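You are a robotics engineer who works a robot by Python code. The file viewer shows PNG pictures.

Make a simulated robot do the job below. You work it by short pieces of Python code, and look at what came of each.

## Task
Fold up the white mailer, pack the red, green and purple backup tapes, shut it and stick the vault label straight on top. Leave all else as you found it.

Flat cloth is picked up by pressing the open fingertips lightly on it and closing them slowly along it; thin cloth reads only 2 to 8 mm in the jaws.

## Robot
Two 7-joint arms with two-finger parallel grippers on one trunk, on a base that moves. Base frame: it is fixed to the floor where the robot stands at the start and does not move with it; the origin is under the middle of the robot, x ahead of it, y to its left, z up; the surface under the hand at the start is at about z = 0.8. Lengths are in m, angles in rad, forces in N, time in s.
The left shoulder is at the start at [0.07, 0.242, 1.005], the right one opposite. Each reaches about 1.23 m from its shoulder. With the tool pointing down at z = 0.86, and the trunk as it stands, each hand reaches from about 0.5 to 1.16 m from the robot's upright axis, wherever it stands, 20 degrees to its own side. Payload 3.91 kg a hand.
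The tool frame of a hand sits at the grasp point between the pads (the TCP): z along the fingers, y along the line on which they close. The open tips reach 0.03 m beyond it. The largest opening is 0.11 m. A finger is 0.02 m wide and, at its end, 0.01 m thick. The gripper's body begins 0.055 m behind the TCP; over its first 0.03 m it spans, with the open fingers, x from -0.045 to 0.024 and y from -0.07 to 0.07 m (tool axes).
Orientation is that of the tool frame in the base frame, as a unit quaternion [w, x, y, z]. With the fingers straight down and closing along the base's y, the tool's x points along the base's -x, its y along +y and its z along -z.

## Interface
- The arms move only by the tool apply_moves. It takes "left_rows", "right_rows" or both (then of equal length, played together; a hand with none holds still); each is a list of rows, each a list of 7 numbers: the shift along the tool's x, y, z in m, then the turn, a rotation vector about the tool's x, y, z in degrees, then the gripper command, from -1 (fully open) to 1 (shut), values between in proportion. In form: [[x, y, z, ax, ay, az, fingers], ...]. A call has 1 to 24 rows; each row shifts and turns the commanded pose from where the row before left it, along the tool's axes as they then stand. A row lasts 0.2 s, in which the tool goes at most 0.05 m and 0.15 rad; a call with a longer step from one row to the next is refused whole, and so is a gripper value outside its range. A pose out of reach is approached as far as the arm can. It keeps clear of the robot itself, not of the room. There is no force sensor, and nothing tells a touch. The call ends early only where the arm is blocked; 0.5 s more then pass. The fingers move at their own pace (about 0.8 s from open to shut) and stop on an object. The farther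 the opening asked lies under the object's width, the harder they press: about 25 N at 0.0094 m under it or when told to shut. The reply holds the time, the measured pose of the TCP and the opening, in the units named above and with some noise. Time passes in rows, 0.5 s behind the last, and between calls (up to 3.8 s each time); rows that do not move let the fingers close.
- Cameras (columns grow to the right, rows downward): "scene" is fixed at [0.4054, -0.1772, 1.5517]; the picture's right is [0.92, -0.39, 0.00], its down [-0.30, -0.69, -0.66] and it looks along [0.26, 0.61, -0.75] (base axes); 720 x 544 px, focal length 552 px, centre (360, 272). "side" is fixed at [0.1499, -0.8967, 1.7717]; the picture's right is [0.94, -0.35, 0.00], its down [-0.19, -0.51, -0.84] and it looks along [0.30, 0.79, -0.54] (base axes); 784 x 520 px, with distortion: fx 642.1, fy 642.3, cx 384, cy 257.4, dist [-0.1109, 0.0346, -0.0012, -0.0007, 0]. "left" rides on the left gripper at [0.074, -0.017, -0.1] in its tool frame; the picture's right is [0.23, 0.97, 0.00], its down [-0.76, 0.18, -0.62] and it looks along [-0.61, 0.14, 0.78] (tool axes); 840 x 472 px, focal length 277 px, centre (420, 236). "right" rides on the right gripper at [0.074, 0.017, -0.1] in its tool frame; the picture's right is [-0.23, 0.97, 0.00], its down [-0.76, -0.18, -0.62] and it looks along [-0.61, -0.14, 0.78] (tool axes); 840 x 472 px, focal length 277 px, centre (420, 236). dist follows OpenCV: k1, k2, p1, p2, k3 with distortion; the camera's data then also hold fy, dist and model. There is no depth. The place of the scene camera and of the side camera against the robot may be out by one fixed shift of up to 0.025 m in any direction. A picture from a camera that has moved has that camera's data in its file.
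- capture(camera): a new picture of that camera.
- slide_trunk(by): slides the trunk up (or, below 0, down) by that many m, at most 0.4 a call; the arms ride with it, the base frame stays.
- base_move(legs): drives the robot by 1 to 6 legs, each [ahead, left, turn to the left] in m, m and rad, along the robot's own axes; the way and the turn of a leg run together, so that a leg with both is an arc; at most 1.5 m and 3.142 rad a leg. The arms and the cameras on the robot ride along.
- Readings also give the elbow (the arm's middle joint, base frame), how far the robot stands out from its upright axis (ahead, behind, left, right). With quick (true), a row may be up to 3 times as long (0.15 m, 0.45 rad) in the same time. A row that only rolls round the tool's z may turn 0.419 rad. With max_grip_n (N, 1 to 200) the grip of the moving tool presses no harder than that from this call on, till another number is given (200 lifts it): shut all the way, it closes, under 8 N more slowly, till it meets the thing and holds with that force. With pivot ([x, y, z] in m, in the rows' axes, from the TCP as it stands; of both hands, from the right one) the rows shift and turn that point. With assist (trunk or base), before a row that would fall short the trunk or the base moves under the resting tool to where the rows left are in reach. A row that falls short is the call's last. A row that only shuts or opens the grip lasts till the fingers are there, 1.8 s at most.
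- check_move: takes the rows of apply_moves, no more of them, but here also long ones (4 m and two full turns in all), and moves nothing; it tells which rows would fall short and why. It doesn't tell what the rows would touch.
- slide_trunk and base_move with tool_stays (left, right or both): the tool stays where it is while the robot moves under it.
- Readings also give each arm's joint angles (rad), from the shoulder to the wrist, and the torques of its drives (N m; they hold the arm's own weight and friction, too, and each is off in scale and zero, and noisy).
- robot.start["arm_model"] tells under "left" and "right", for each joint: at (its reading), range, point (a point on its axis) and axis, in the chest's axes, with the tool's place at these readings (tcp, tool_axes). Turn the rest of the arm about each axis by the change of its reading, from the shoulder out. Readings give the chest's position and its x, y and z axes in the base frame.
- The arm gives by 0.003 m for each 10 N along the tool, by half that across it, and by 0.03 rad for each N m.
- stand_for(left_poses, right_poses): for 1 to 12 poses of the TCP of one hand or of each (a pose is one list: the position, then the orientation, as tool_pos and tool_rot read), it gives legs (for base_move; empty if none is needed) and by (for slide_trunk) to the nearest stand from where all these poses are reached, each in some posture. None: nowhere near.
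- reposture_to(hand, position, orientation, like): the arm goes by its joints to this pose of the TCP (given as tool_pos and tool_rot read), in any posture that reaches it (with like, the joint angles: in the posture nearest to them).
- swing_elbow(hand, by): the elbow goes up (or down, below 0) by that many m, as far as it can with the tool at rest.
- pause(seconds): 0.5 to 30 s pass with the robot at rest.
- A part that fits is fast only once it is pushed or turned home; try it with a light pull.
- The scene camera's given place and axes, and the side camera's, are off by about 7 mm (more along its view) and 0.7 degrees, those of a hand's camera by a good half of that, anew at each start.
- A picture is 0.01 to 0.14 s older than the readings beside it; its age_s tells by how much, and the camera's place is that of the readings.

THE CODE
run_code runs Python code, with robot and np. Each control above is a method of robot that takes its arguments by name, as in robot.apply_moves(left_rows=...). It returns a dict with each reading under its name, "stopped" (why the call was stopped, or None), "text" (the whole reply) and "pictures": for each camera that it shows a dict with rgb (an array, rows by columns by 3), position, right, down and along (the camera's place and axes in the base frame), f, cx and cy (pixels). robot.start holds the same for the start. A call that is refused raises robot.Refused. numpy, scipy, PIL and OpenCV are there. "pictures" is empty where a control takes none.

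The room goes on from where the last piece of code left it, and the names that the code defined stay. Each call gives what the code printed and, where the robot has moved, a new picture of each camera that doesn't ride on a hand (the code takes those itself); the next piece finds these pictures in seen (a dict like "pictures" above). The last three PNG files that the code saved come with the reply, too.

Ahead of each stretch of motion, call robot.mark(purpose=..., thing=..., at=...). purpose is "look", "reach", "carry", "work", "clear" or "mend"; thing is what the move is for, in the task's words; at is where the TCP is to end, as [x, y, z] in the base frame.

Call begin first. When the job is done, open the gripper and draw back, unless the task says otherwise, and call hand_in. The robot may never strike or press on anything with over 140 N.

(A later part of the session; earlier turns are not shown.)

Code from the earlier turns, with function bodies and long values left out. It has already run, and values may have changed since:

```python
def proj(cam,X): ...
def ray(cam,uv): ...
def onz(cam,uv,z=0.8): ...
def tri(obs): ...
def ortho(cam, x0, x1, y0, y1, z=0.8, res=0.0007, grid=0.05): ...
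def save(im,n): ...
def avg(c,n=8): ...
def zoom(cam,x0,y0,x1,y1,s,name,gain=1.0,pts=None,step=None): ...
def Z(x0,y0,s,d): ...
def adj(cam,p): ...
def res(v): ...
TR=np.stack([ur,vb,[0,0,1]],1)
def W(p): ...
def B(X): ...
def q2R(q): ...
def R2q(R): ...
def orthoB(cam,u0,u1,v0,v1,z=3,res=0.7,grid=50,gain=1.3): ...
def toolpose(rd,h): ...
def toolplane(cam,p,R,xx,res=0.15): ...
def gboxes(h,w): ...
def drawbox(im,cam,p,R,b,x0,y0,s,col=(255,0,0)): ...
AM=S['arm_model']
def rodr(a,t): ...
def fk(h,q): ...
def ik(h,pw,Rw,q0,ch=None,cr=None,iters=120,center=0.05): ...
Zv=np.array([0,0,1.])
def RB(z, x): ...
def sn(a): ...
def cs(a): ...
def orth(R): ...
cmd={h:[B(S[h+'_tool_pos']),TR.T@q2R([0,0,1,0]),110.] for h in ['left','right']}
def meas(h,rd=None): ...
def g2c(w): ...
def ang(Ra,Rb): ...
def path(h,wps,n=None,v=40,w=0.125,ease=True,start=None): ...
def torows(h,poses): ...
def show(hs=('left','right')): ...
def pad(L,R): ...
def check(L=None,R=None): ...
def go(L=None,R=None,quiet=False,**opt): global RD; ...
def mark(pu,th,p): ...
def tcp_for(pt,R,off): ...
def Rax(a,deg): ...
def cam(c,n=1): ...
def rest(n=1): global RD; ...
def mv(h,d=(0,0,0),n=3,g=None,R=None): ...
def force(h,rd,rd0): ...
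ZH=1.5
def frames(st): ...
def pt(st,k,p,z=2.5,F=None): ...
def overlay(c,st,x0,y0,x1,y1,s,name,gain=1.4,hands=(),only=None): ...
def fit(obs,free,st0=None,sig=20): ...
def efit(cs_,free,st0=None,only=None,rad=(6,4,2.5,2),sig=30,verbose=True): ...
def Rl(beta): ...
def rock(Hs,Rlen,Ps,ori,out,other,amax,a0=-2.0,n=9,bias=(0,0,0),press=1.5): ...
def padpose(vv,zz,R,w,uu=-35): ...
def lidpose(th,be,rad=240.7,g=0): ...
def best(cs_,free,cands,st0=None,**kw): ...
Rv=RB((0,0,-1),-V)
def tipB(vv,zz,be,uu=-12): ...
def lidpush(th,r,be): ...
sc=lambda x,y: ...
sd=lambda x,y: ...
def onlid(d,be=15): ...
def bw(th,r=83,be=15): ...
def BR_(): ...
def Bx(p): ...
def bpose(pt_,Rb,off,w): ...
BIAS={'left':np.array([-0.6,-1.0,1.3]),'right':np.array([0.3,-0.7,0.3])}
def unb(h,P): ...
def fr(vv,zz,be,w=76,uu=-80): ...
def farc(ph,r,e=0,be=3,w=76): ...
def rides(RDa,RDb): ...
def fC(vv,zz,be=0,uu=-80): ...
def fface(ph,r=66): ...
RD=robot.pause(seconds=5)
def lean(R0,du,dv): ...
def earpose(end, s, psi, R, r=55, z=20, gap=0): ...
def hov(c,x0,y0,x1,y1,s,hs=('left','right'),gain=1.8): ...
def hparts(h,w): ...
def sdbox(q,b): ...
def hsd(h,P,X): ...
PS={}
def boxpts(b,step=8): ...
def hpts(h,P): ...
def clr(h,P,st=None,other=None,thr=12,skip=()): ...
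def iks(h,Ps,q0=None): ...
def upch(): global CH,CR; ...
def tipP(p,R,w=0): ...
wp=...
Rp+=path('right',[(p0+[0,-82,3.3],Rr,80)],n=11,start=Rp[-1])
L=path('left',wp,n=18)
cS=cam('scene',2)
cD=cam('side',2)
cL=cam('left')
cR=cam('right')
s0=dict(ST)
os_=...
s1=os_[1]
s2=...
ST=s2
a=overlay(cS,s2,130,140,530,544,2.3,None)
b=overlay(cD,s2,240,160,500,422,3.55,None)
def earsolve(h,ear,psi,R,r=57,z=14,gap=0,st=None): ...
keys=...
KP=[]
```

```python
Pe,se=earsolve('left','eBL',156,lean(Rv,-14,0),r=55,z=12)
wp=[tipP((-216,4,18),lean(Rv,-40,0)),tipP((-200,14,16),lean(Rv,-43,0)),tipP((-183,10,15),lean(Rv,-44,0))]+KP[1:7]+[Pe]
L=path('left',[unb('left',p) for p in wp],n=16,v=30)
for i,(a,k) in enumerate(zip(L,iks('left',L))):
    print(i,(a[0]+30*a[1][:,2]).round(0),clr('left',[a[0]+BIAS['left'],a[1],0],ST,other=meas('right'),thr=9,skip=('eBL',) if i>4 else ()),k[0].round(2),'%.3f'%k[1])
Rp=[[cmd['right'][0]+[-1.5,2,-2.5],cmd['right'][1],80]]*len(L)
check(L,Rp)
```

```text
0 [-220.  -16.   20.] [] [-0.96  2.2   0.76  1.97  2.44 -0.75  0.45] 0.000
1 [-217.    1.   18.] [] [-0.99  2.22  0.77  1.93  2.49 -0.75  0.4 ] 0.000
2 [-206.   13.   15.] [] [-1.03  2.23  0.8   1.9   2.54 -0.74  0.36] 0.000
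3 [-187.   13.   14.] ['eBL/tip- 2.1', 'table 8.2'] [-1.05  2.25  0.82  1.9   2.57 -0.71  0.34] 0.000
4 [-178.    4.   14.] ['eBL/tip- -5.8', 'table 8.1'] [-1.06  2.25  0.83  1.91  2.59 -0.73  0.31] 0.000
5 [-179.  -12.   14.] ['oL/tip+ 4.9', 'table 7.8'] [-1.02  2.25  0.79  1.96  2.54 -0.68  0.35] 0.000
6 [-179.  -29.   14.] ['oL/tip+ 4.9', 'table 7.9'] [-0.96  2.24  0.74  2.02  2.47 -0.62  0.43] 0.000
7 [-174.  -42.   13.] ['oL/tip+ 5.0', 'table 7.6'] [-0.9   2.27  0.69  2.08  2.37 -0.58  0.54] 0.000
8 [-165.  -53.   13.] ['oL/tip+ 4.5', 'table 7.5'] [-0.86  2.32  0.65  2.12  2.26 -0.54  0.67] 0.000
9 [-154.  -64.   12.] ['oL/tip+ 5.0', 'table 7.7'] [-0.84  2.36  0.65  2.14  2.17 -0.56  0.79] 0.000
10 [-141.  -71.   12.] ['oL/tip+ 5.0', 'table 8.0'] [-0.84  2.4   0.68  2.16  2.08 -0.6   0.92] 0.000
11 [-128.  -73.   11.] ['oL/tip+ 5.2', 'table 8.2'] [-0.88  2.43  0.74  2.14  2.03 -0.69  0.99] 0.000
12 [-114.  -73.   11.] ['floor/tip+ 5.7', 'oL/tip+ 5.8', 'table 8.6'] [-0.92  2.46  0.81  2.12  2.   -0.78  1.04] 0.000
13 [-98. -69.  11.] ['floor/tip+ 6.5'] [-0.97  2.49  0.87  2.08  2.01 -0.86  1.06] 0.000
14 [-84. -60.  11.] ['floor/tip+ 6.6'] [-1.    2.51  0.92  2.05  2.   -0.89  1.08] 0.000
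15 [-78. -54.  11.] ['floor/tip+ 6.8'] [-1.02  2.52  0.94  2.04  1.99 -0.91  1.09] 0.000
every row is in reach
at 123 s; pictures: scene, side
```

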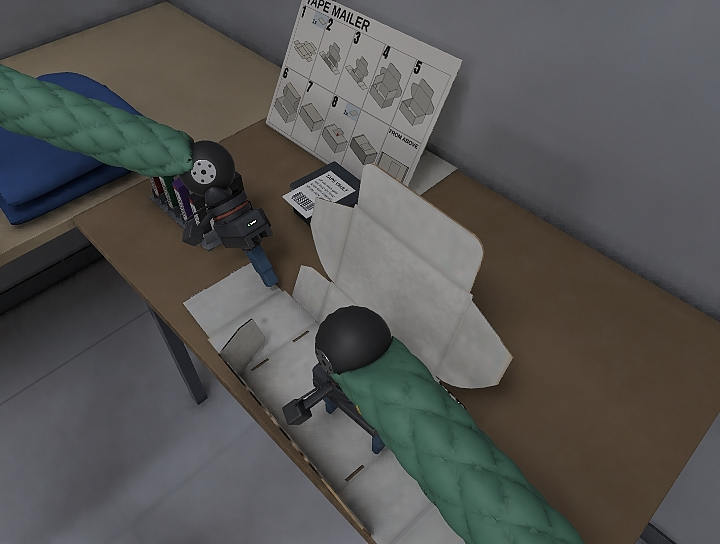

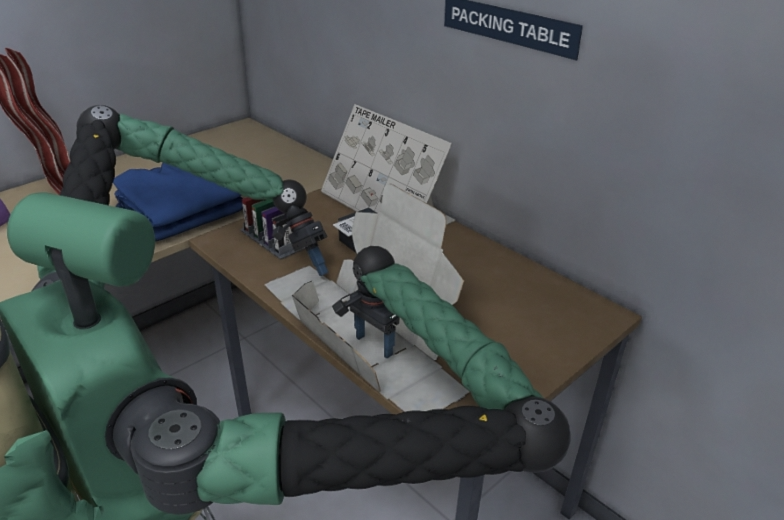

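```python
wp=[tipP((-217,8,18),lean(Rv,-40,0)),tipP((-201,20,16),lean(Rv,-43,0)),tipP((-184,15,15),lean(Rv,-44,0))]+KP[1:7]+[Pe]
L=path('left',[unb('left',p) for p in wp],n=17,v=30)
for i,a in enumerate(L[:6]): print(i,(a[0]+30*a[1][:,2]).round(0),clr('left',[a[0]+BIAS['left'],a[1],0],ST,thr=12))
mark('work','fold in the back-left ear of the mailer',L[-1][0])
go(L,Rp)
cS=cam('scene',2);cD=cam('side',2);cL=cam('left');cR=cam('right')
s0=dict(ST);s0.update(eBL=150)
s1=efit([cS,cD],['x','y','yaw'],st0=s0,only=['oL','iL','oR','iR','floor'],rad=(8,6,4,2.5,2))
os_=best([cS,cD],['back','lid','tuck'],[dict(back=b) for b in (50,57,64,71)],st0=s1,only=['back','lid','tuck','dR','dL'])
save(np.vstack([cL['rgb'],cR['rgb']]),'c.png')
```

```text
0 [-220.  -16.   21.] []
1 [-218.    0.   18.] []
2 [-213.   14.   16.] ['table 10.7']
3 [-197.   21.   14.] ['table 8.8']
4 [-182.   14.   14.] ['eBL/fin- -0.1', 'table 8.1']
5 [-178.   -4.   14.] ['eBL/tip+ -6.2', 'oL/tip+ 5.2', 'table 7.9']
t 128.1
left at [-85.4 -54.6  39.1] err [-0.33 -1.03 -0.71] rot err [-0.07 -0.3  -0.06] w 0.0 q [-0.95  2.55  0.87  2.06  2.05 -0.86  1.06] elbow [-538. -256.  451.]
right at [  59.6 -105.3   33.6] err [-0.89  0.67  7.8 ] rot err [-0.   -0.   -0.18] w 80.0 q [ 1.56  0.71 -1.5   2.15 -1.55  1.63 -1.75] elbow [ 551. -214.  199.]
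{'x': -6.7, 'y': -105.4, 'yaw': -3.3} [89, 153] med 0.27
{'back': 56.0, 'lid': -1.2, 'tuck': -48.2} [28, 26] med 0.55
{'back': 64.4, 'lid': -1.0, 'tuck': 6.9} [73, 20] med 0.25
{'back': 64.4, 'lid': -1.1, 'tuck': 26.5} [77, 22] med 0.5
{'back': 64.4, 'lid': 17.1, 'tuck': 17.0} [41, 32] med 0.64
at 128 s; pictures: scene, side, c.png
```

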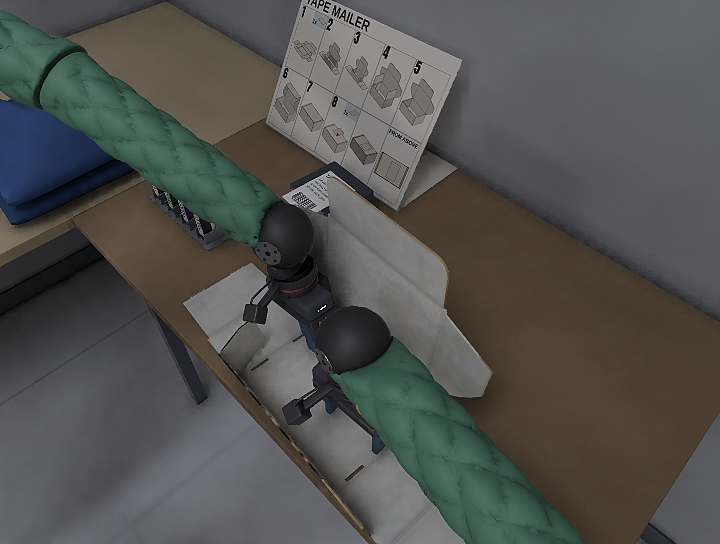

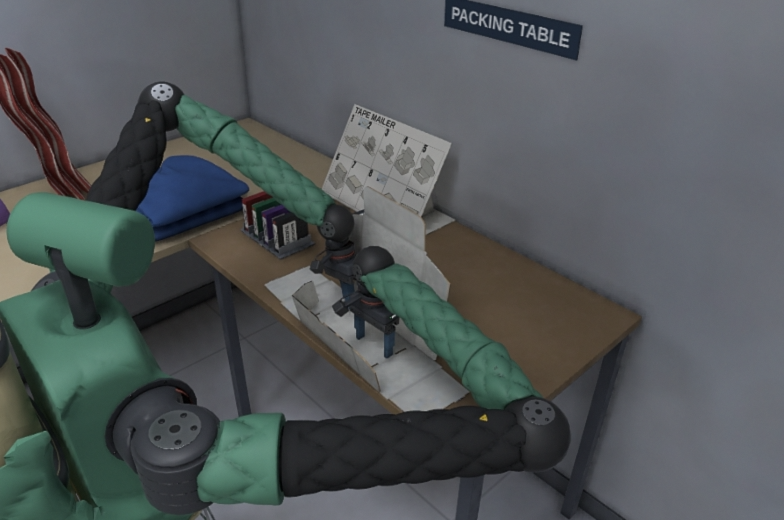

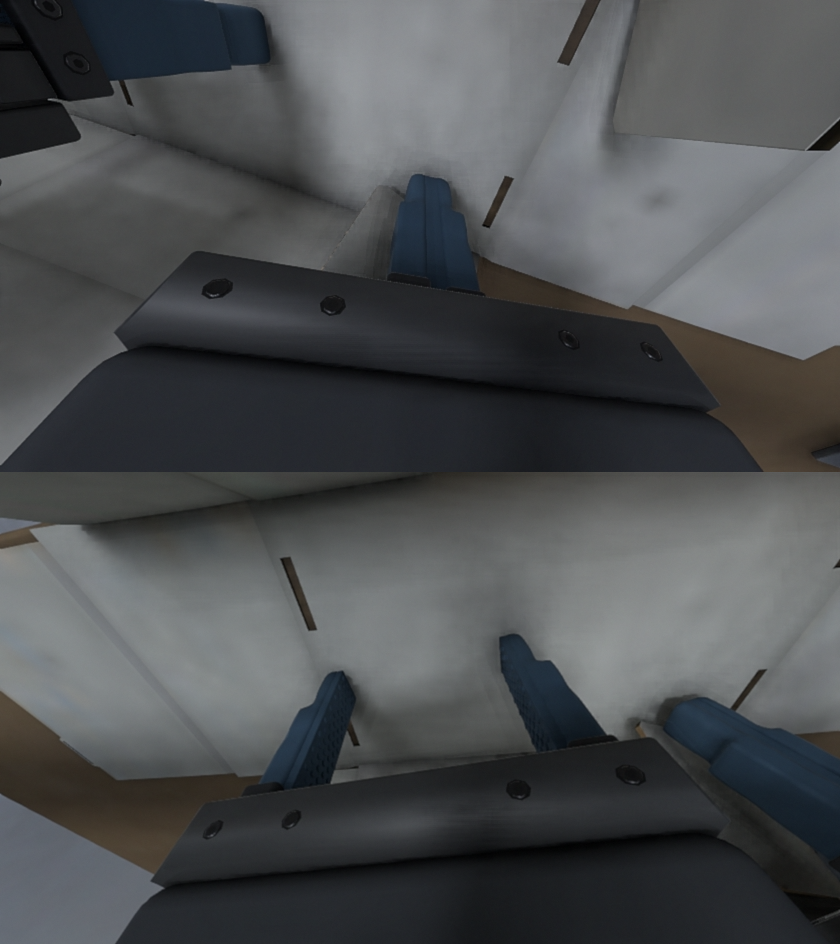

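```python
os_=best([cS,cD],['back','lid','tuck'],[dict(back=b,lid=l,tuck=12) for b in (76,80,85) for l in (0,6)],st0=s1,only=['back','lid','tuck','dR','dL'])
s2=os_[3]
s3=efit([cL,cR],['eBL'],st0=s2,only=['eBL'],rad=(14,10,6,4))
a=overlay(cS,s3,130,140,530,544,2.3,None);b=overlay(cD,s3,240,160,500,422,3.55,None)
save(np.hstack([a[:929],b[:929]]),'a.png')
save(np.vstack([overlay(cL,s3,0,0,840,330,1.6,None,only=['eBL','back','floor','eFL']),overlay(cR,s3,0,100,840,472,1.6,None,only=['eBL','back','floor'])]),'b.png')
```

```text
{'back': 72.6, 'lid': 4.7, 'tuck': 21.7} [32, 24] med 0.51
{'back': 73.5, 'lid': 13.2, 'tuck': 6.5} [79, 78] med 0.5
{'back': 73.5, 'lid': 13.1, 'tuck': 6.5} [79, 77] med 0.5
{'back': 73.5, 'lid': 13.2, 'tuck': 6.5} [79, 77] med 0.49
{'back': 73.4, 'lid': 13.3, 'tuck': 6.4} [80, 78] med 0.52
{'back': 85.7, 'lid': 4.2, 'tuck': 19.2} [31, 23] med 0.5
{'eBL': 150.4} [1, 4] med 0.4
at 128 s; pictures: a.png, b.png
```

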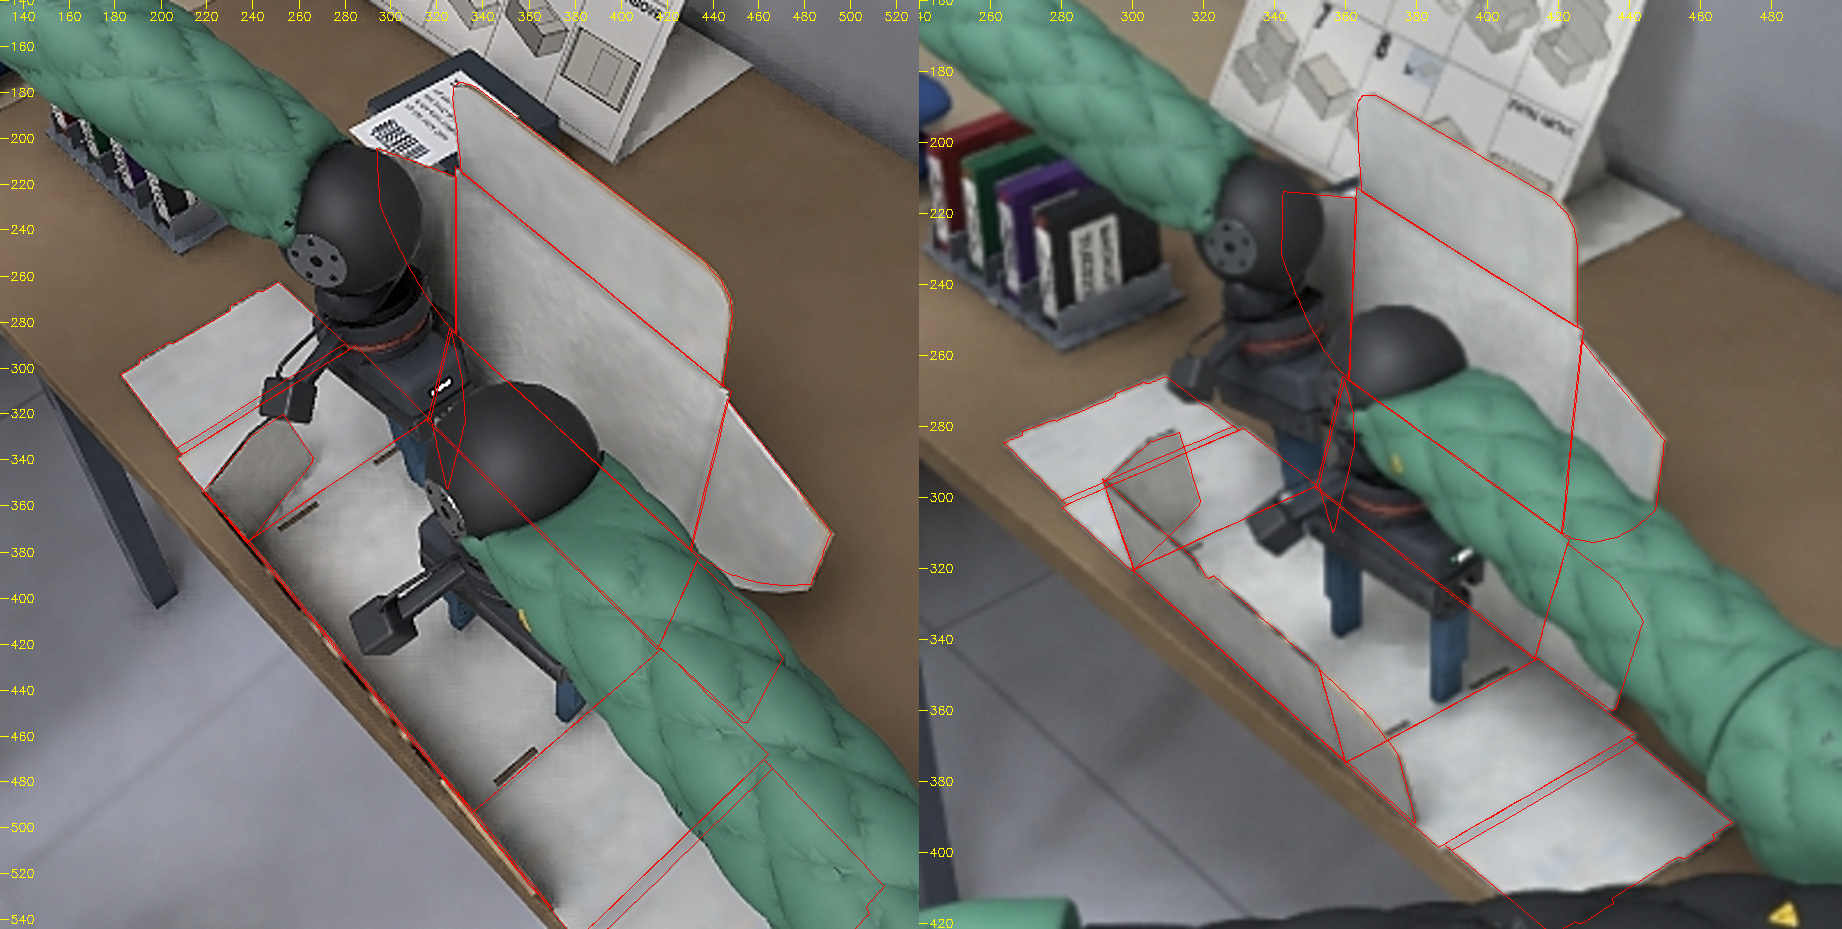

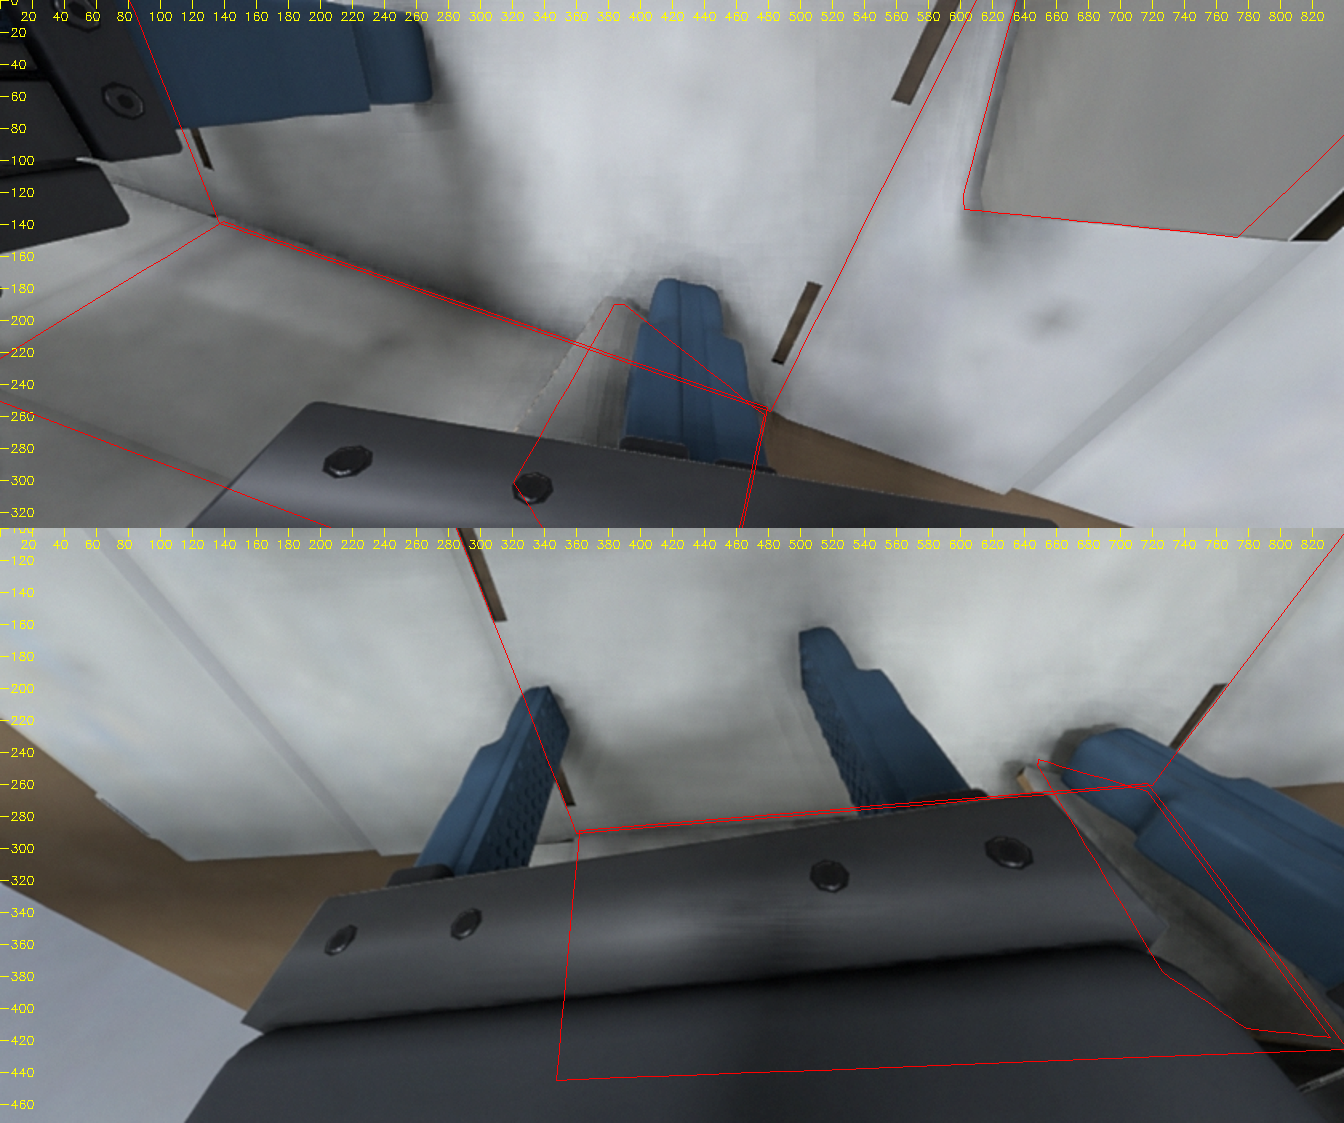

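```python
ST=s3;ST['eBL']=153
for roll in (-90,90):
    Ps=path('right',[(np.array([60,-110,135]),Rax(Zv,roll/2)@Rv,60),(np.array([70,-190,120]),Rax(Zv,roll)@Rv,40),(np.array([75,-222,75]),Rax(Zv,roll)@Rv,40)],n=18)
    k=iks('right',Ps);print(roll,[(x[0].round(2),round(x[1],3),x[3].round(0)) for x in k[5::6]])
    check(None,Ps)
```

```text
-90 [(array([ 1.84,  0.69, -1.66,  2.12, -1.35,  1.54, -1.2 ]), np.float64(0.0), array([ 547., -223.,  318.])), (array([ 1.97,  0.7 , -1.77,  2.17, -1.28,  1.46, -0.55]), np.float64(0.0), array([ 550., -242.,  367.])), (array([ 1.95,  0.74, -1.83,  2.38, -1.37,  1.38,  0.02]), np.float64(0.0), array([ 567., -250.,  353.]))]
every row is in reach
90 [(array([ 1.82,  0.69, -1.62,  2.12, -1.35,  1.57, -2.33]), np.float64(0.0), array([ 548., -221.,  309.])), (array([ 1.85,  0.71, -1.63,  2.18, -1.33,  1.56, -2.88]), np.float64(0.0), array([ 556., -230.,  320.])), (array([ 1.44,  0.73, -1.28,  2.38, -1.49,  1.79, -3.  ]), np.float64(0.02), array([ 564., -223.,  156.]))]
right hand would fall short: row 15, 16 (row 15: joint 6, 7 at its end (1 is at the shoulder); short by 0.004 m and 0.035 rad; another posture of the arm reaches the last pose; with assist the robot looks for a place from which the rows are in reach)
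at 128 s; pictures: scene, side
```

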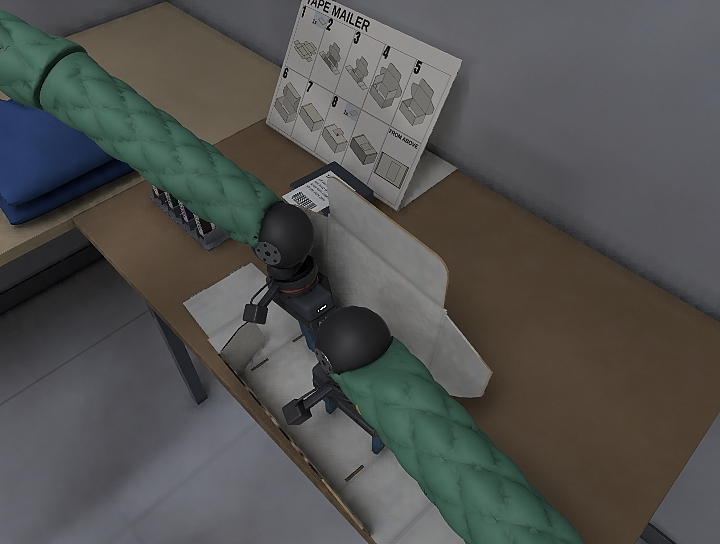

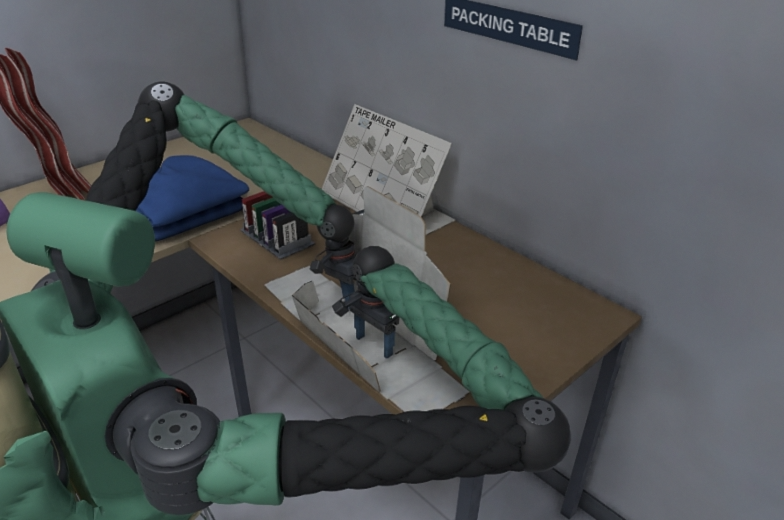

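```python
print(ZH)
def tipB(p,R,w=0): return bpose(p,R,(0,0,30),w)
def rep(L=None,R=None,st=None,thr=10,skip=(),sf=None):
    L,R=pad(L,R);n=len(L or R)
    K={h:iks(h,P) for h,P in (('left',L),('right',R)) if P}
    for i in range(n):
        s=sf(i) if sf else (st or ST);Pz={'left':L[i] if L else cmd['left'],'right':R[i] if R else cmd['right']};o_=[]
        for h in K:
            P=Pz[h];k=K[h][i]
            o_.append('%s %s w%.0f %s%s'%(h[0].upper(),(P[0]+30*P[1][:,2]).round(0),P[2],clr(h,P,s,other=Pz['left' if h=='right' else 'right'],thr=thr,skip=skip),' IK! %.3f %s'%(k[1],k[0].round(2)) if k[1]>1e-3 or k[2]<0.02 else ''))
        print(i,' | '.join(o_))
L=[cmd['left']]+path('left',[tipB((-62,24,13),lean(Rv,-8,-2)),tipB((-42,6,12),lean(Rv,-3,0)),tipB((-46,-2,6),Rv)],n=6)
pl=tipB((-46,-2,-3.0),Rv)
L+=path('left',[pl],n=2,start=L[-1])
c0=cmd['right']
Rp=path('right',[(c0[0]+[4,0,20],c0[1],72),tipB((125,-12,20),lean(Rv,8,0),45),tipB((195,-45,20),lean(Rv,20,0),10),tipB((219,-85,19),lean(Rv,28,0),0),tipB((204,-110,17),lean(Rv,32,0),0),tipB((184,-109,16),lean(Rv,32,0),0)],n=13)
def sf(i):
    s=dict(ST)
    if i>3: s.update(eBL=85,back=67,lid=9)
    return s
rep(L,Rp,sf=sf)
```

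```text
1.5
0 L [-78. -54.  11.] w0 ['floor/tip+ 5.5', 'lid/sbox 9.0', 'eBL/tip- -3.5', 'dL/ball 8.6', 'table 8.3'] | R [  62. -106.   10.] w75 ['floor/tip+ 7.4', 'oR/tip- 7.8']
1 L [-76. -60.  12.] w0 ['floor/tip+ 6.5', 'eBL/tip- -0.3', 'table 9.4'] | R [  71. -107.   17.] w66 []
2 L [-71. -72.  13.] w0 ['floor/tip+ 8.1', 'eBL/tip- 6.7'] | R [  91. -114.   19.] w56 []
3 L [-63. -82.  13.] w0 ['floor/tip+ 8.6'] IK! 0.000 [-1.03  2.56  1.    2.1   1.87 -1.02  1.26] | R [ 114. -123.   20.] w47 []
4 L [-50. -93.  12.] w0 ['floor/tip+ 8.5', 'eBL/body 5.5'] IK! 0.004 [-1.09  2.57  1.08  2.09  1.84 -1.12  1.32] | R [ 133. -131.   20.] w37 []
5 L [ -50. -102.    9.] w0 ['floor/tip+ 6.3', 'table 9.2'] IK! 0.007 [-1.13  2.57  1.12  2.1   1.81 -1.19  1.36] | R [ 153. -140.   20.] w28 []
6 L [ -53. -105.    6.] w0 ['floor/tip+ 3.0', 'table 6.0'] IK! 0.007 [-1.14  2.57  1.13  2.11  1.79 -1.22  1.37] | R [ 171. -150.   20.] w19 []
7 L [ -53. -105.    2.] w0 ['floor/tip+ -1.5', 'table 1.5'] IK! 0.008 [-1.15  2.57  1.13  2.11  1.78 -1.22  1.37] | R [ 186. -162.   20.] w10 []
8 L [ -53. -105.   -3.] w0 ['floor/tip+ -5.5', 'table -3.0'] IK! 0.008 [-1.15  2.57  1.13  2.11  1.78 -1.21  1.38] | R [ 199. -179.   20.] w5 []
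9 L [ -53. -105.   -3.] w0 ['floor/tip+ -5.5', 'table -3.0'] IK! 0.008 [-1.15  2.57  1.13  2.11  1.78 -1.21  1.38] | R [ 207. -199.   19.] w1 []
10 L [ -53. -105.   -3.] w0 ['floor/tip+ -5.5', 'table -3.0'] IK! 0.008 [-1.15  2.57  1.13  2.11  1.78 -1.21  1.38] | R [ 199. -221.   18.] w0 []
11 L [ -53. -105.   -3.] w0 ['floor/tip+ -5.5', 'table -3.0'] IK! 0.008 [-1.15  2.57  1.13  2.11  1.78 -1.21  1.38] | R [ 182. -227.   16.] w0 []
12 L [ -53. -105.   -3.] w0 ['floor/tip+ -5.5', 'table -3.0'] IK! 0.008 [-1.15  2.57  1.13  2.11  1.78 -1.21  1.38] | R [ 171. -225.   16.] w0 ['eFR/fin+ 7.3']
at 128 s; pictures: none, as the robot has not moved
```

```python
q0=np.array(RD['left_joint angles'])
for v,z in ((-105,3),(-147,40),(-147,110),(-147,190),(-212,5)):
    for du in (0,-10,-20):
        row=[]
        for u in (-130,-110,-90,-70,-50,-30):
            P=tipP((u,v,z),lean(Rv,du,0));q,e,m,el=ik('left',W(P[0]),TR@P[1],q0,iters=80)
            row.append('%s'%('%.2f'%m if e<1e-3 else 'X%.0f'%(e*1000)))
        print(v,z,du,row,q.round(2))
print(np.round(np.array(AM['left']['point']),3),np.round(np.array(AM['left']['axis']),2),np.round(AM['left']['at'],2))
```

```text
-105 3 0 ['0.07', '0.04', '0.01', 'X2', 'X9', 'X32'] [-1.15  2.57  1.16  2.09  1.78 -1.23  1.46]
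-105 3 -10 ['0.12', '0.09', '0.06', '0.04', '0.01', 'X3'] [-1.1   2.57  1.06  2.12  1.84 -1.    1.39]
-105 3 -20 ['0.18', '0.15', '0.12', '0.09', '0.06', '0.03'] [-1.04  2.53  0.96  2.15  1.92 -0.77  1.29]
-147 40 0 ['0.09', '0.06', '0.04', '0.01', 'X4', 'X13'] [-1.14  2.57  1.22  2.17  1.82 -1.27  1.52]
-147 40 -10 ['0.16', '0.12', '0.09', '0.06', '0.03', '0.01'] [-1.01  2.56  1.07  2.21  1.89 -1.    1.43]
-147 40 -20 ['0.22', '0.19', '0.16', '0.12', '0.09', '0.06'] [-0.97  2.51  0.99  2.23  1.94 -0.79  1.35]
-147 110 0 ['0.11', '0.08', '0.05', '0.03', '0.00', 'X10'] [-1.03  2.57  1.25  2.15  1.95 -1.32  1.47]
-147 110 -10 ['0.18', '0.15', '0.12', '0.09', '0.05', '0.02'] [-0.92  2.54  1.12  2.18  2.02 -1.07  1.38]
-147 110 -20 ['0.25', '0.22', '0.19', '0.15', '0.12', '0.08'] [-0.89  2.48  1.05  2.21  2.07 -0.88  1.29]
-147 190 0 ['0.13', '0.10', '0.07', '0.04', '0.01', 'X7'] [-0.93  2.57  1.29  2.09  2.08 -1.39  1.41]
-147 190 -10 ['0.20', '0.17', '0.14', '0.10', '0.07', '0.04'] [-0.84  2.53  1.18  2.13  2.15 -1.17  1.32]
-147 190 -20 ['0.27', '0.24', '0.21', '0.17', '0.14', '0.10'] [-0.82  2.46  1.13  2.16  2.2  -1.    1.25]
-212 5 0 ['0.09', '0.06', '0.03', '0.00', 'X5', 'X18'] [-1.15  2.57  1.2   2.31  1.74 -1.23  1.67]
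-212 5 -10 ['0.11', '0.11', '0.09', '0.06', '0.03', '0.00'] [-1.03  2.56  1.05  2.34  1.76 -0.95  1.61]
-212 5 -20 ['0.09', '0.10', '0.11', '0.12', '0.09', '0.05'] [-0.98  2.51  0.96  2.37  1.76 -0.73  1.55]
[[0.062 0.152 0.002]
 [0.062 0.238 0.002]
 [0.057 0.397 0.037]
 [0.08  0.764 0.132]
 [0.233 0.749 0.188]
 [0.542 0.643 0.282]
 [0.542 0.643 0.227]] [[ 0.   -1.   -0.  ]
 [ 0.99 -0.    0.15]
 [ 0.03 -0.98 -0.22]
 [ 0.35  0.21 -0.91]
 [-0.91  0.31 -0.28]
 [-0.32 -0.95 -0.01]
 [-0.02 -0.01  1.  ]] [ 0.14  1.79  0.22  1.85  1.88 -1.84  0.33]
at 128 s; pictures: none, as the robot has not moved
```

```python
Rh=lean(Rv,-12,-3)
L=[cmd['left']]+path('left',[tipB((-61,24,13),lean(Rv,-12,-2)),tipB((-44,5,13),Rh),tipB((-48,-4,7),Rh)],n=6)
pl=tipB((-48,-4,-0.8),Rh)
L+=path('left',[pl],n=2,start=L[-1])
rep(L,Rp,sf=sf,thr=8)
check(L,Rp)
```

```text
0 L [-78. -54.  11.] w0 ['floor/tip+ 5.5', 'eBL/tip- -3.5'] | R [  62. -106.   10.] w75 ['floor/tip+ 7.4', 'oR/tip- 7.8']
1 L [-75. -60.  12.] w0 ['floor/tip+ 6.3', 'eBL/tip- -0.4'] | R [  71. -107.   17.] w66 []
2 L [-70. -72.  13.] w0 ['floor/tip+ 7.4', 'eBL/tip- 6.5'] | R [  91. -114.   19.] w56 []
3 L [-63. -82.  13.] w0 ['floor/tip+ 7.7'] | R [ 114. -123.   20.] w47 []
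4 L [-53. -93.  13.] w0 ['floor/tip+ 7.6', 'eFL/body 4.9', 'eBL/body 3.4'] | R [ 133. -131.   20.] w37 []
5 L [ -52. -102.   11.] w0 ['floor/tip+ 5.5', 'eFL/body 0.8'] | R [ 153. -140.   20.] w28 []
6 L [ -55. -107.    7.] w0 ['floor/tip+ 1.5', 'eFL/body -3.4', 'table 4.4'] | R [ 171. -150.   20.] w19 []
7 L [ -55. -107.    3.] w0 ['floor/tip+ -1.6', 'eFL/body -4.2', 'table 0.5'] | R [ 186. -162.   20.] w10 []
8 L [ -55. -107.   -1.] w0 ['floor/tip+ -5.2', 'eFL/body -5.0', 'table -3.4'] | R [ 199. -179.   20.] w5 []
9 L [ -55. -107.   -1.] w0 ['floor/tip+ -5.2', 'eFL/body -5.0', 'table -3.4'] | R [ 207. -199.   19.] w1 []
10 L [ -55. -107.   -1.] w0 ['floor/tip+ -5.2', 'eFL/body -5.0', 'table -3.4'] | R [ 199. -221.   18.] w0 []
11 L [ -55. -107.   -1.] w0 ['floor/tip+ -5.2', 'eFL/body -5.0', 'table -3.4'] | R [ 182. -227.   16.] w0 []
12 L [ -55. -107.   -1.] w0 ['floor/tip+ -5.2', 'eFL/body -5.0', 'table -3.4'] | R [ 171. -225.   16.] w0 ['eFR/fin+ 7.3']
every row is in reach
at 128 s; pictures: scene, side
```

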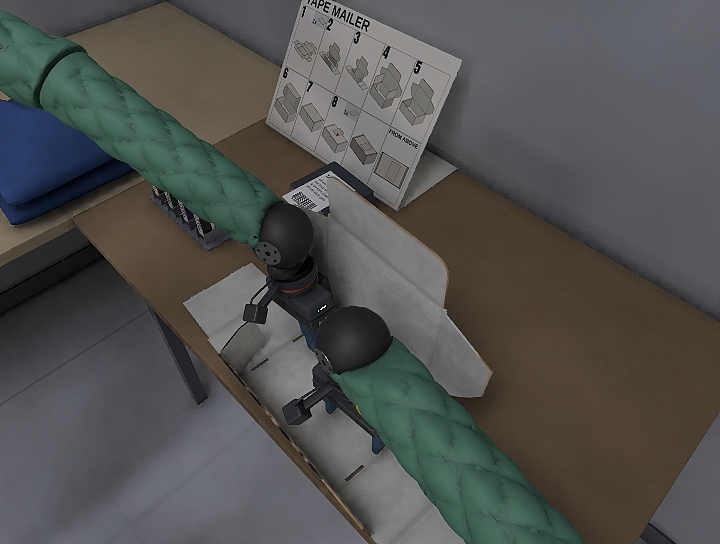

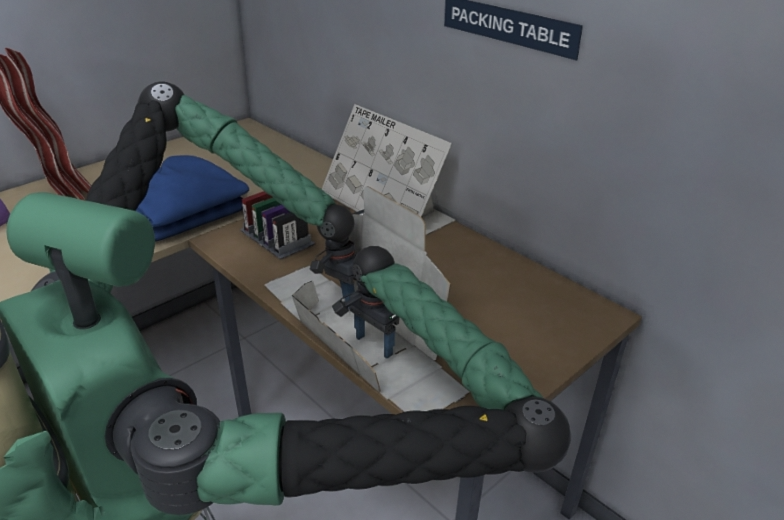

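```python
Rh=lean(Rv,-10,0)
L=[cmd['left']]+path('left',[tipB((-61,24,13),lean(Rv,-12,-2)),tipB((-45,6,13),lean(Rv,-11,-1)),tipB((-50,5,7),Rh)],n=6)
pl=tipB((-50,5,-1.0),Rh)
L+=path('left',[pl],n=2,start=L[-1])
rep(L,None,sf=sf,thr=8)
mark('reach','front-right ear of the mailer (left hand holds the floor)',Rp[-1][0])
go(L,Rp)
def look(n=2):
    global cS,cD,cL,cR
    cS=cam('scene',n);cD=cam('side',n);cL=cam('left');cR=cam('right')
def views(st,hands=True):
    a=overlay(cS,st,130,140,530,544,2.3,None);b=overlay(cD,st,240,160,500,422,3.55,None)
    save(np.hstack([a[:929],b[:929]]),'a.png')
    if hands: save(np.vstack([overlay(cL,st,0,0,840,400,1.3,None),overlay(cR,st,0,0,840,400,1.3,None)]),'b.png')
look()
s1=efit([cS,cD],['x','y','yaw'],st0=ST,only=['oL','iL','oR','iR','floor'],rad=(8,6,4,2.5,2))
os_=best([cS,cD],['back','lid','tuck'],[dict(back=b,lid=l,tuck=10) for b,l in ((62,7),(67,8),(72,10))],st0=s1,only=['back','lid','tuck','dR','dL'])
s2=os_[1];s2['eBL']=85;views(s2)
```

```text
0 L [-78. -54.  11.] w0 ['floor/tip+ 5.5', 'eBL/tip- -3.5']
1 L [-75. -60.  12.] w0 ['floor/tip+ 6.2', 'eBL/tip- -0.5']
2 L [-70. -71.  13.] w0 ['floor/tip+ 7.4', 'eBL/tip- 6.1']
3 L [-63. -82.  13.] w0 ['floor/tip+ 7.9', 'OTHER/body 2.0']
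4 L [-53. -94.  13.] w0 ['floor/tip+ 8.0', 'eFL/body 5.7', 'eBL/body 3.0', 'OTHER/body -8.0']
5 L [-53. -97.  11.] w0 ['floor/tip+ 6.1', 'eFL/body 5.1', 'eBL/body 4.0', 'OTHER/body -9.3'] IK! 0.000 [-1.04  2.55  1.    2.12  1.89 -0.96  1.26]
6 L [-56. -98.   7.] w0 ['floor/tip+ 2.5', 'eFL/body 3.1', 'eBL/body 2.7', 'OTHER/body -8.0', 'table 5.3']
7 L [-56. -98.   3.] w0 ['floor/tip+ -1.4', 'eFL/body 2.3', 'eBL/body 1.1', 'OTHER/body -7.3', 'table 1.3'] IK! 0.000 [-1.05  2.55  1.    2.12  1.89 -0.97  1.26]
8 L [-56. -98.  -1.] w0 ['floor/tip+ -4.7', 'eFL/body 1.6', 'eBL/body -0.3', 'OTHER/body -7.8', 'table -2.7'] IK! 0.000 [-1.05  2.55  0.99  2.12  1.88 -0.96  1.26]
t 131.9
left at [-63.1 -98.   33.3] err [-1.59 -0.81  4.76] rot err [-0.04  0.14 -0.12] w 0.0 q [-1.    2.56  0.98  2.13  1.92 -0.96  1.25] elbow [-530. -245.  429.]
right at [ 185.8 -225.1   39.8] err [-0.8   0.56 -1.64] rot err [-0.01  0.1  -0.17] w 0.0 q [ 1.42  1.27 -1.37  2.47 -1.38  1.11 -1.93] elbow [ 734. -458.  169.]
{'x': -0.3, 'y': -100.4, 'yaw': -4.6} [82, 99] med 0.29
{'back': 70.4, 'lid': -6.6, 'tuck': 22.6} [17, 35] med 0.57
{'back': 77.9, 'lid': -2.8, 'tuck': -13.1} [39, 49] med 0.68
{'back': 74.5, 'lid': 7.3, 'tuck': 12.9} [67, 96] med 0.75
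at 132 s; pictures: scene, side, a.png, b.png
```

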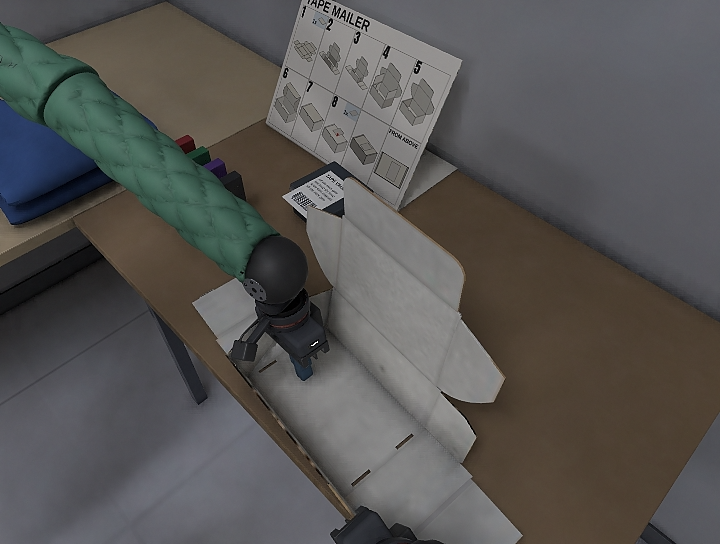

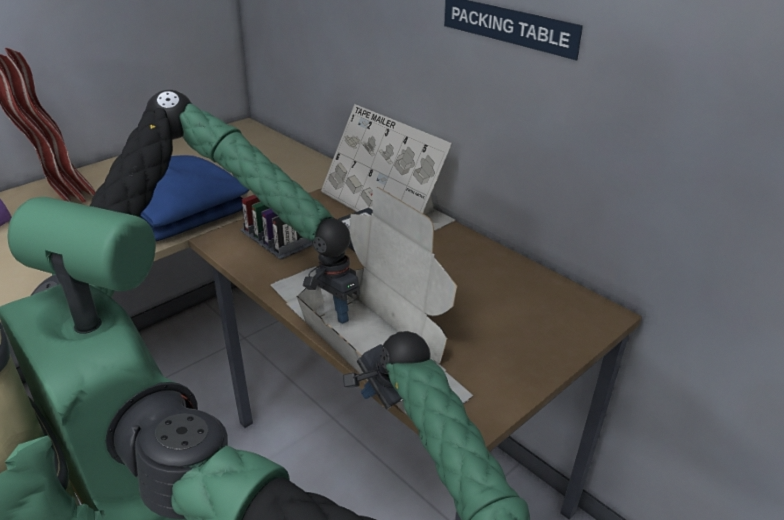

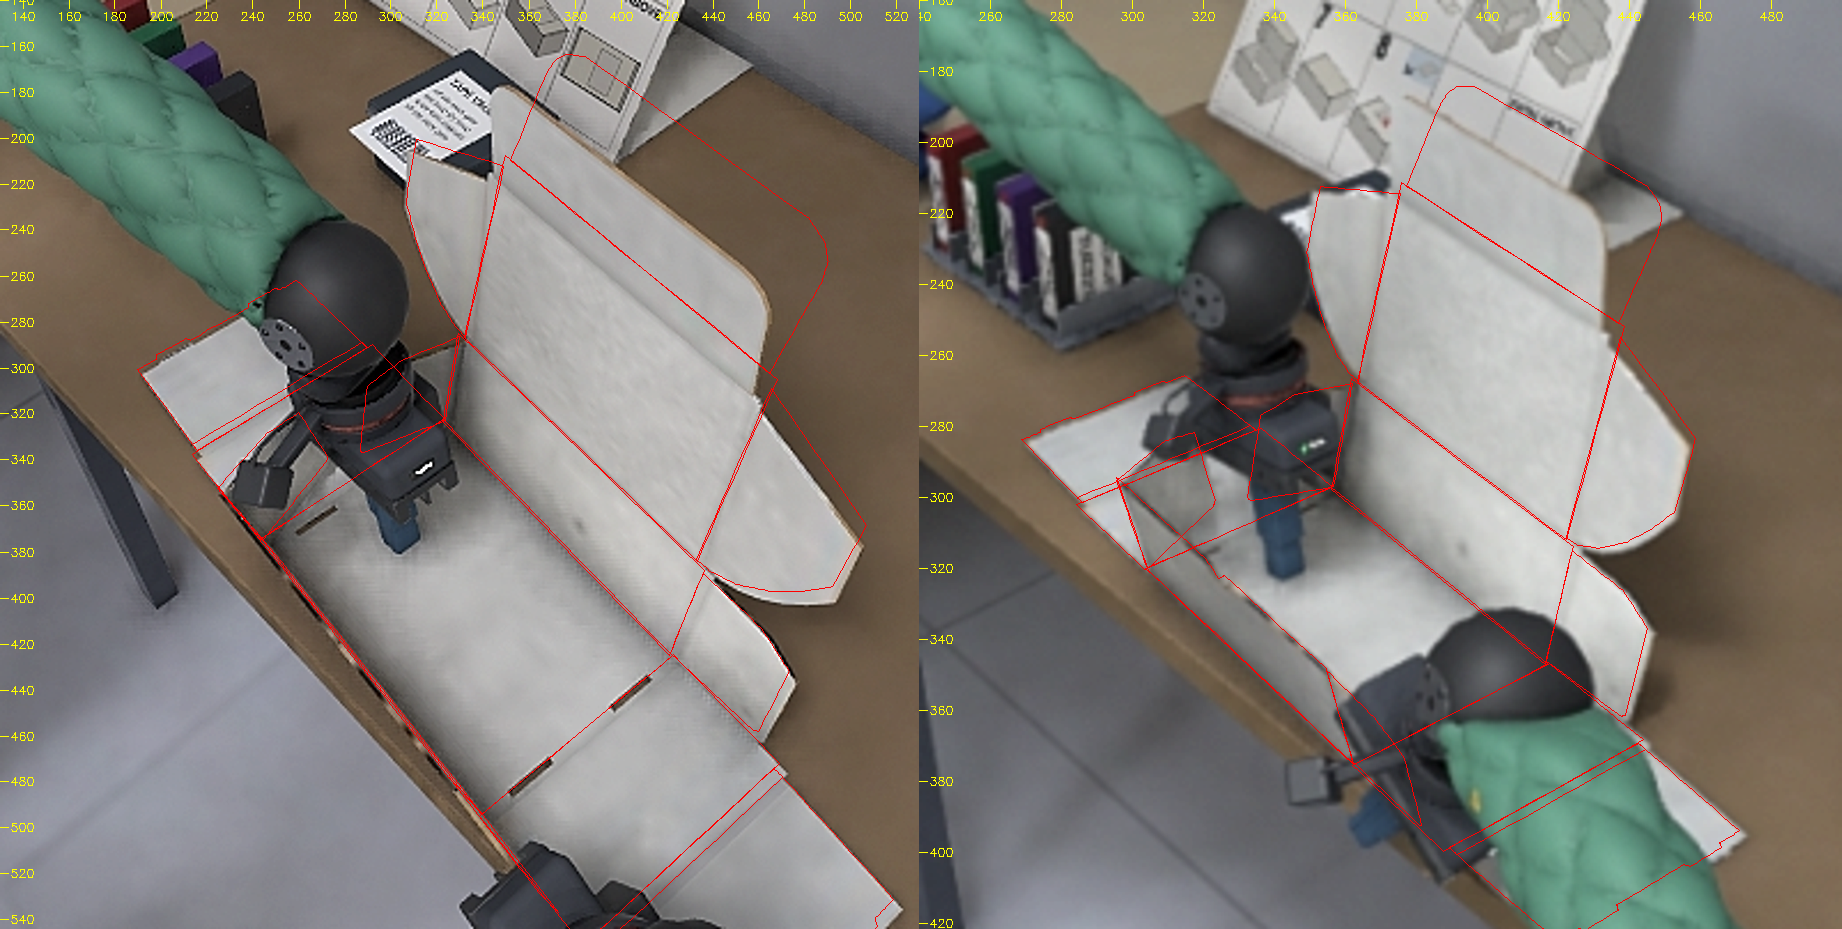

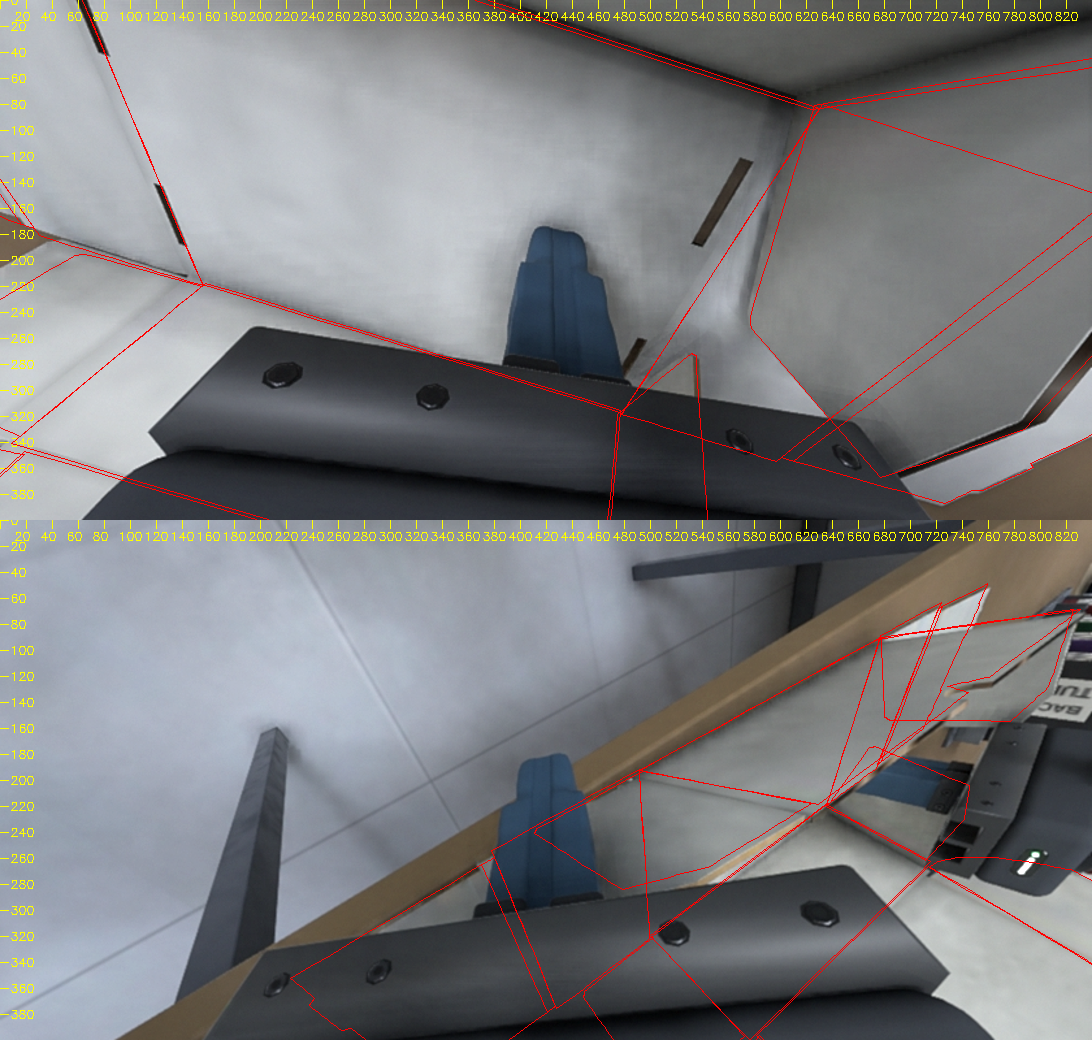

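```python
s2=dict(os_[2]);s2.update(eBL=85)
s2=efit([cS,cD],['back','lid','tuck','eBR','dR','dL'],st0=s2,only=['back','lid','tuck','dR','dL','eBR'])
s2=efit([cL,cR,cD],['front','eFL','eFR'],st0=s2,only=['front','eFL','eFR'])
ST=s2;views(ST,False)
print(clr('right',meas('right'),thr=20))
keysF=[(8,31,0,16,60),(30,28,0,15,58),(55,22,0,14,56),(80,18,0,13,55),(105,15,-2,12,55),(130,13,-2,12,55),(154,13,-2,12,55)]
KF=[]
for psi,du,dv,z,r in keysF:
    P,s=earsolve('right','eFR',psi,lean(Rv,du,dv),r=r,z=z);KF.append(P)
    print(psi,(P[0]+30*P[1][:,2]).round(0),clr('right',P,s,other=meas('left'),thr=16))
```

```text
{'back': 78.0, 'lid': 1.6, 'tuck': 15.8, 'eBR': -4.6, 'dR': 3.5, 'dL': -1.6} [91, 104] med 0.73
{'front': 80.4, 'eFL': 74.7, 'eFR': 2.8} [5, 46, 90] med 0.51
['eFR/fin+ 13.7']
8 [ 170. -204.   16.] ['eFR/fin+ -0.0', 'oR/tip- 8.0', 'table 10.8']
30 [ 168. -178.   15.] ['eFR/tip+ -0.2', 'oR/tip- 7.4', 'table 10.3']
55 [ 157. -156.   14.] ['eFR/tip+ -0.0', 'oR/tip- 7.3', 'table 10.3']
80 [ 137. -140.   13.] ['eFR/tip+ -0.2', 'oR/tip- 6.9', 'table 9.9']
105 [ 114. -134.   12.] ['floor/tip- 7.6', 'eFR/tip+ -0.3', 'oR/tip- 6.1', 'table 9.1']
130 [  91. -137.   12.] ['floor/tip- 6.6', 'eFR/tip+ -0.1', 'table 9.4']
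154 [  73. -149.   12.] ['floor/tip- 6.5', 'eFR/tip+ -0.3', 'table 9.4']
at 132 s; pictures: a.png
```

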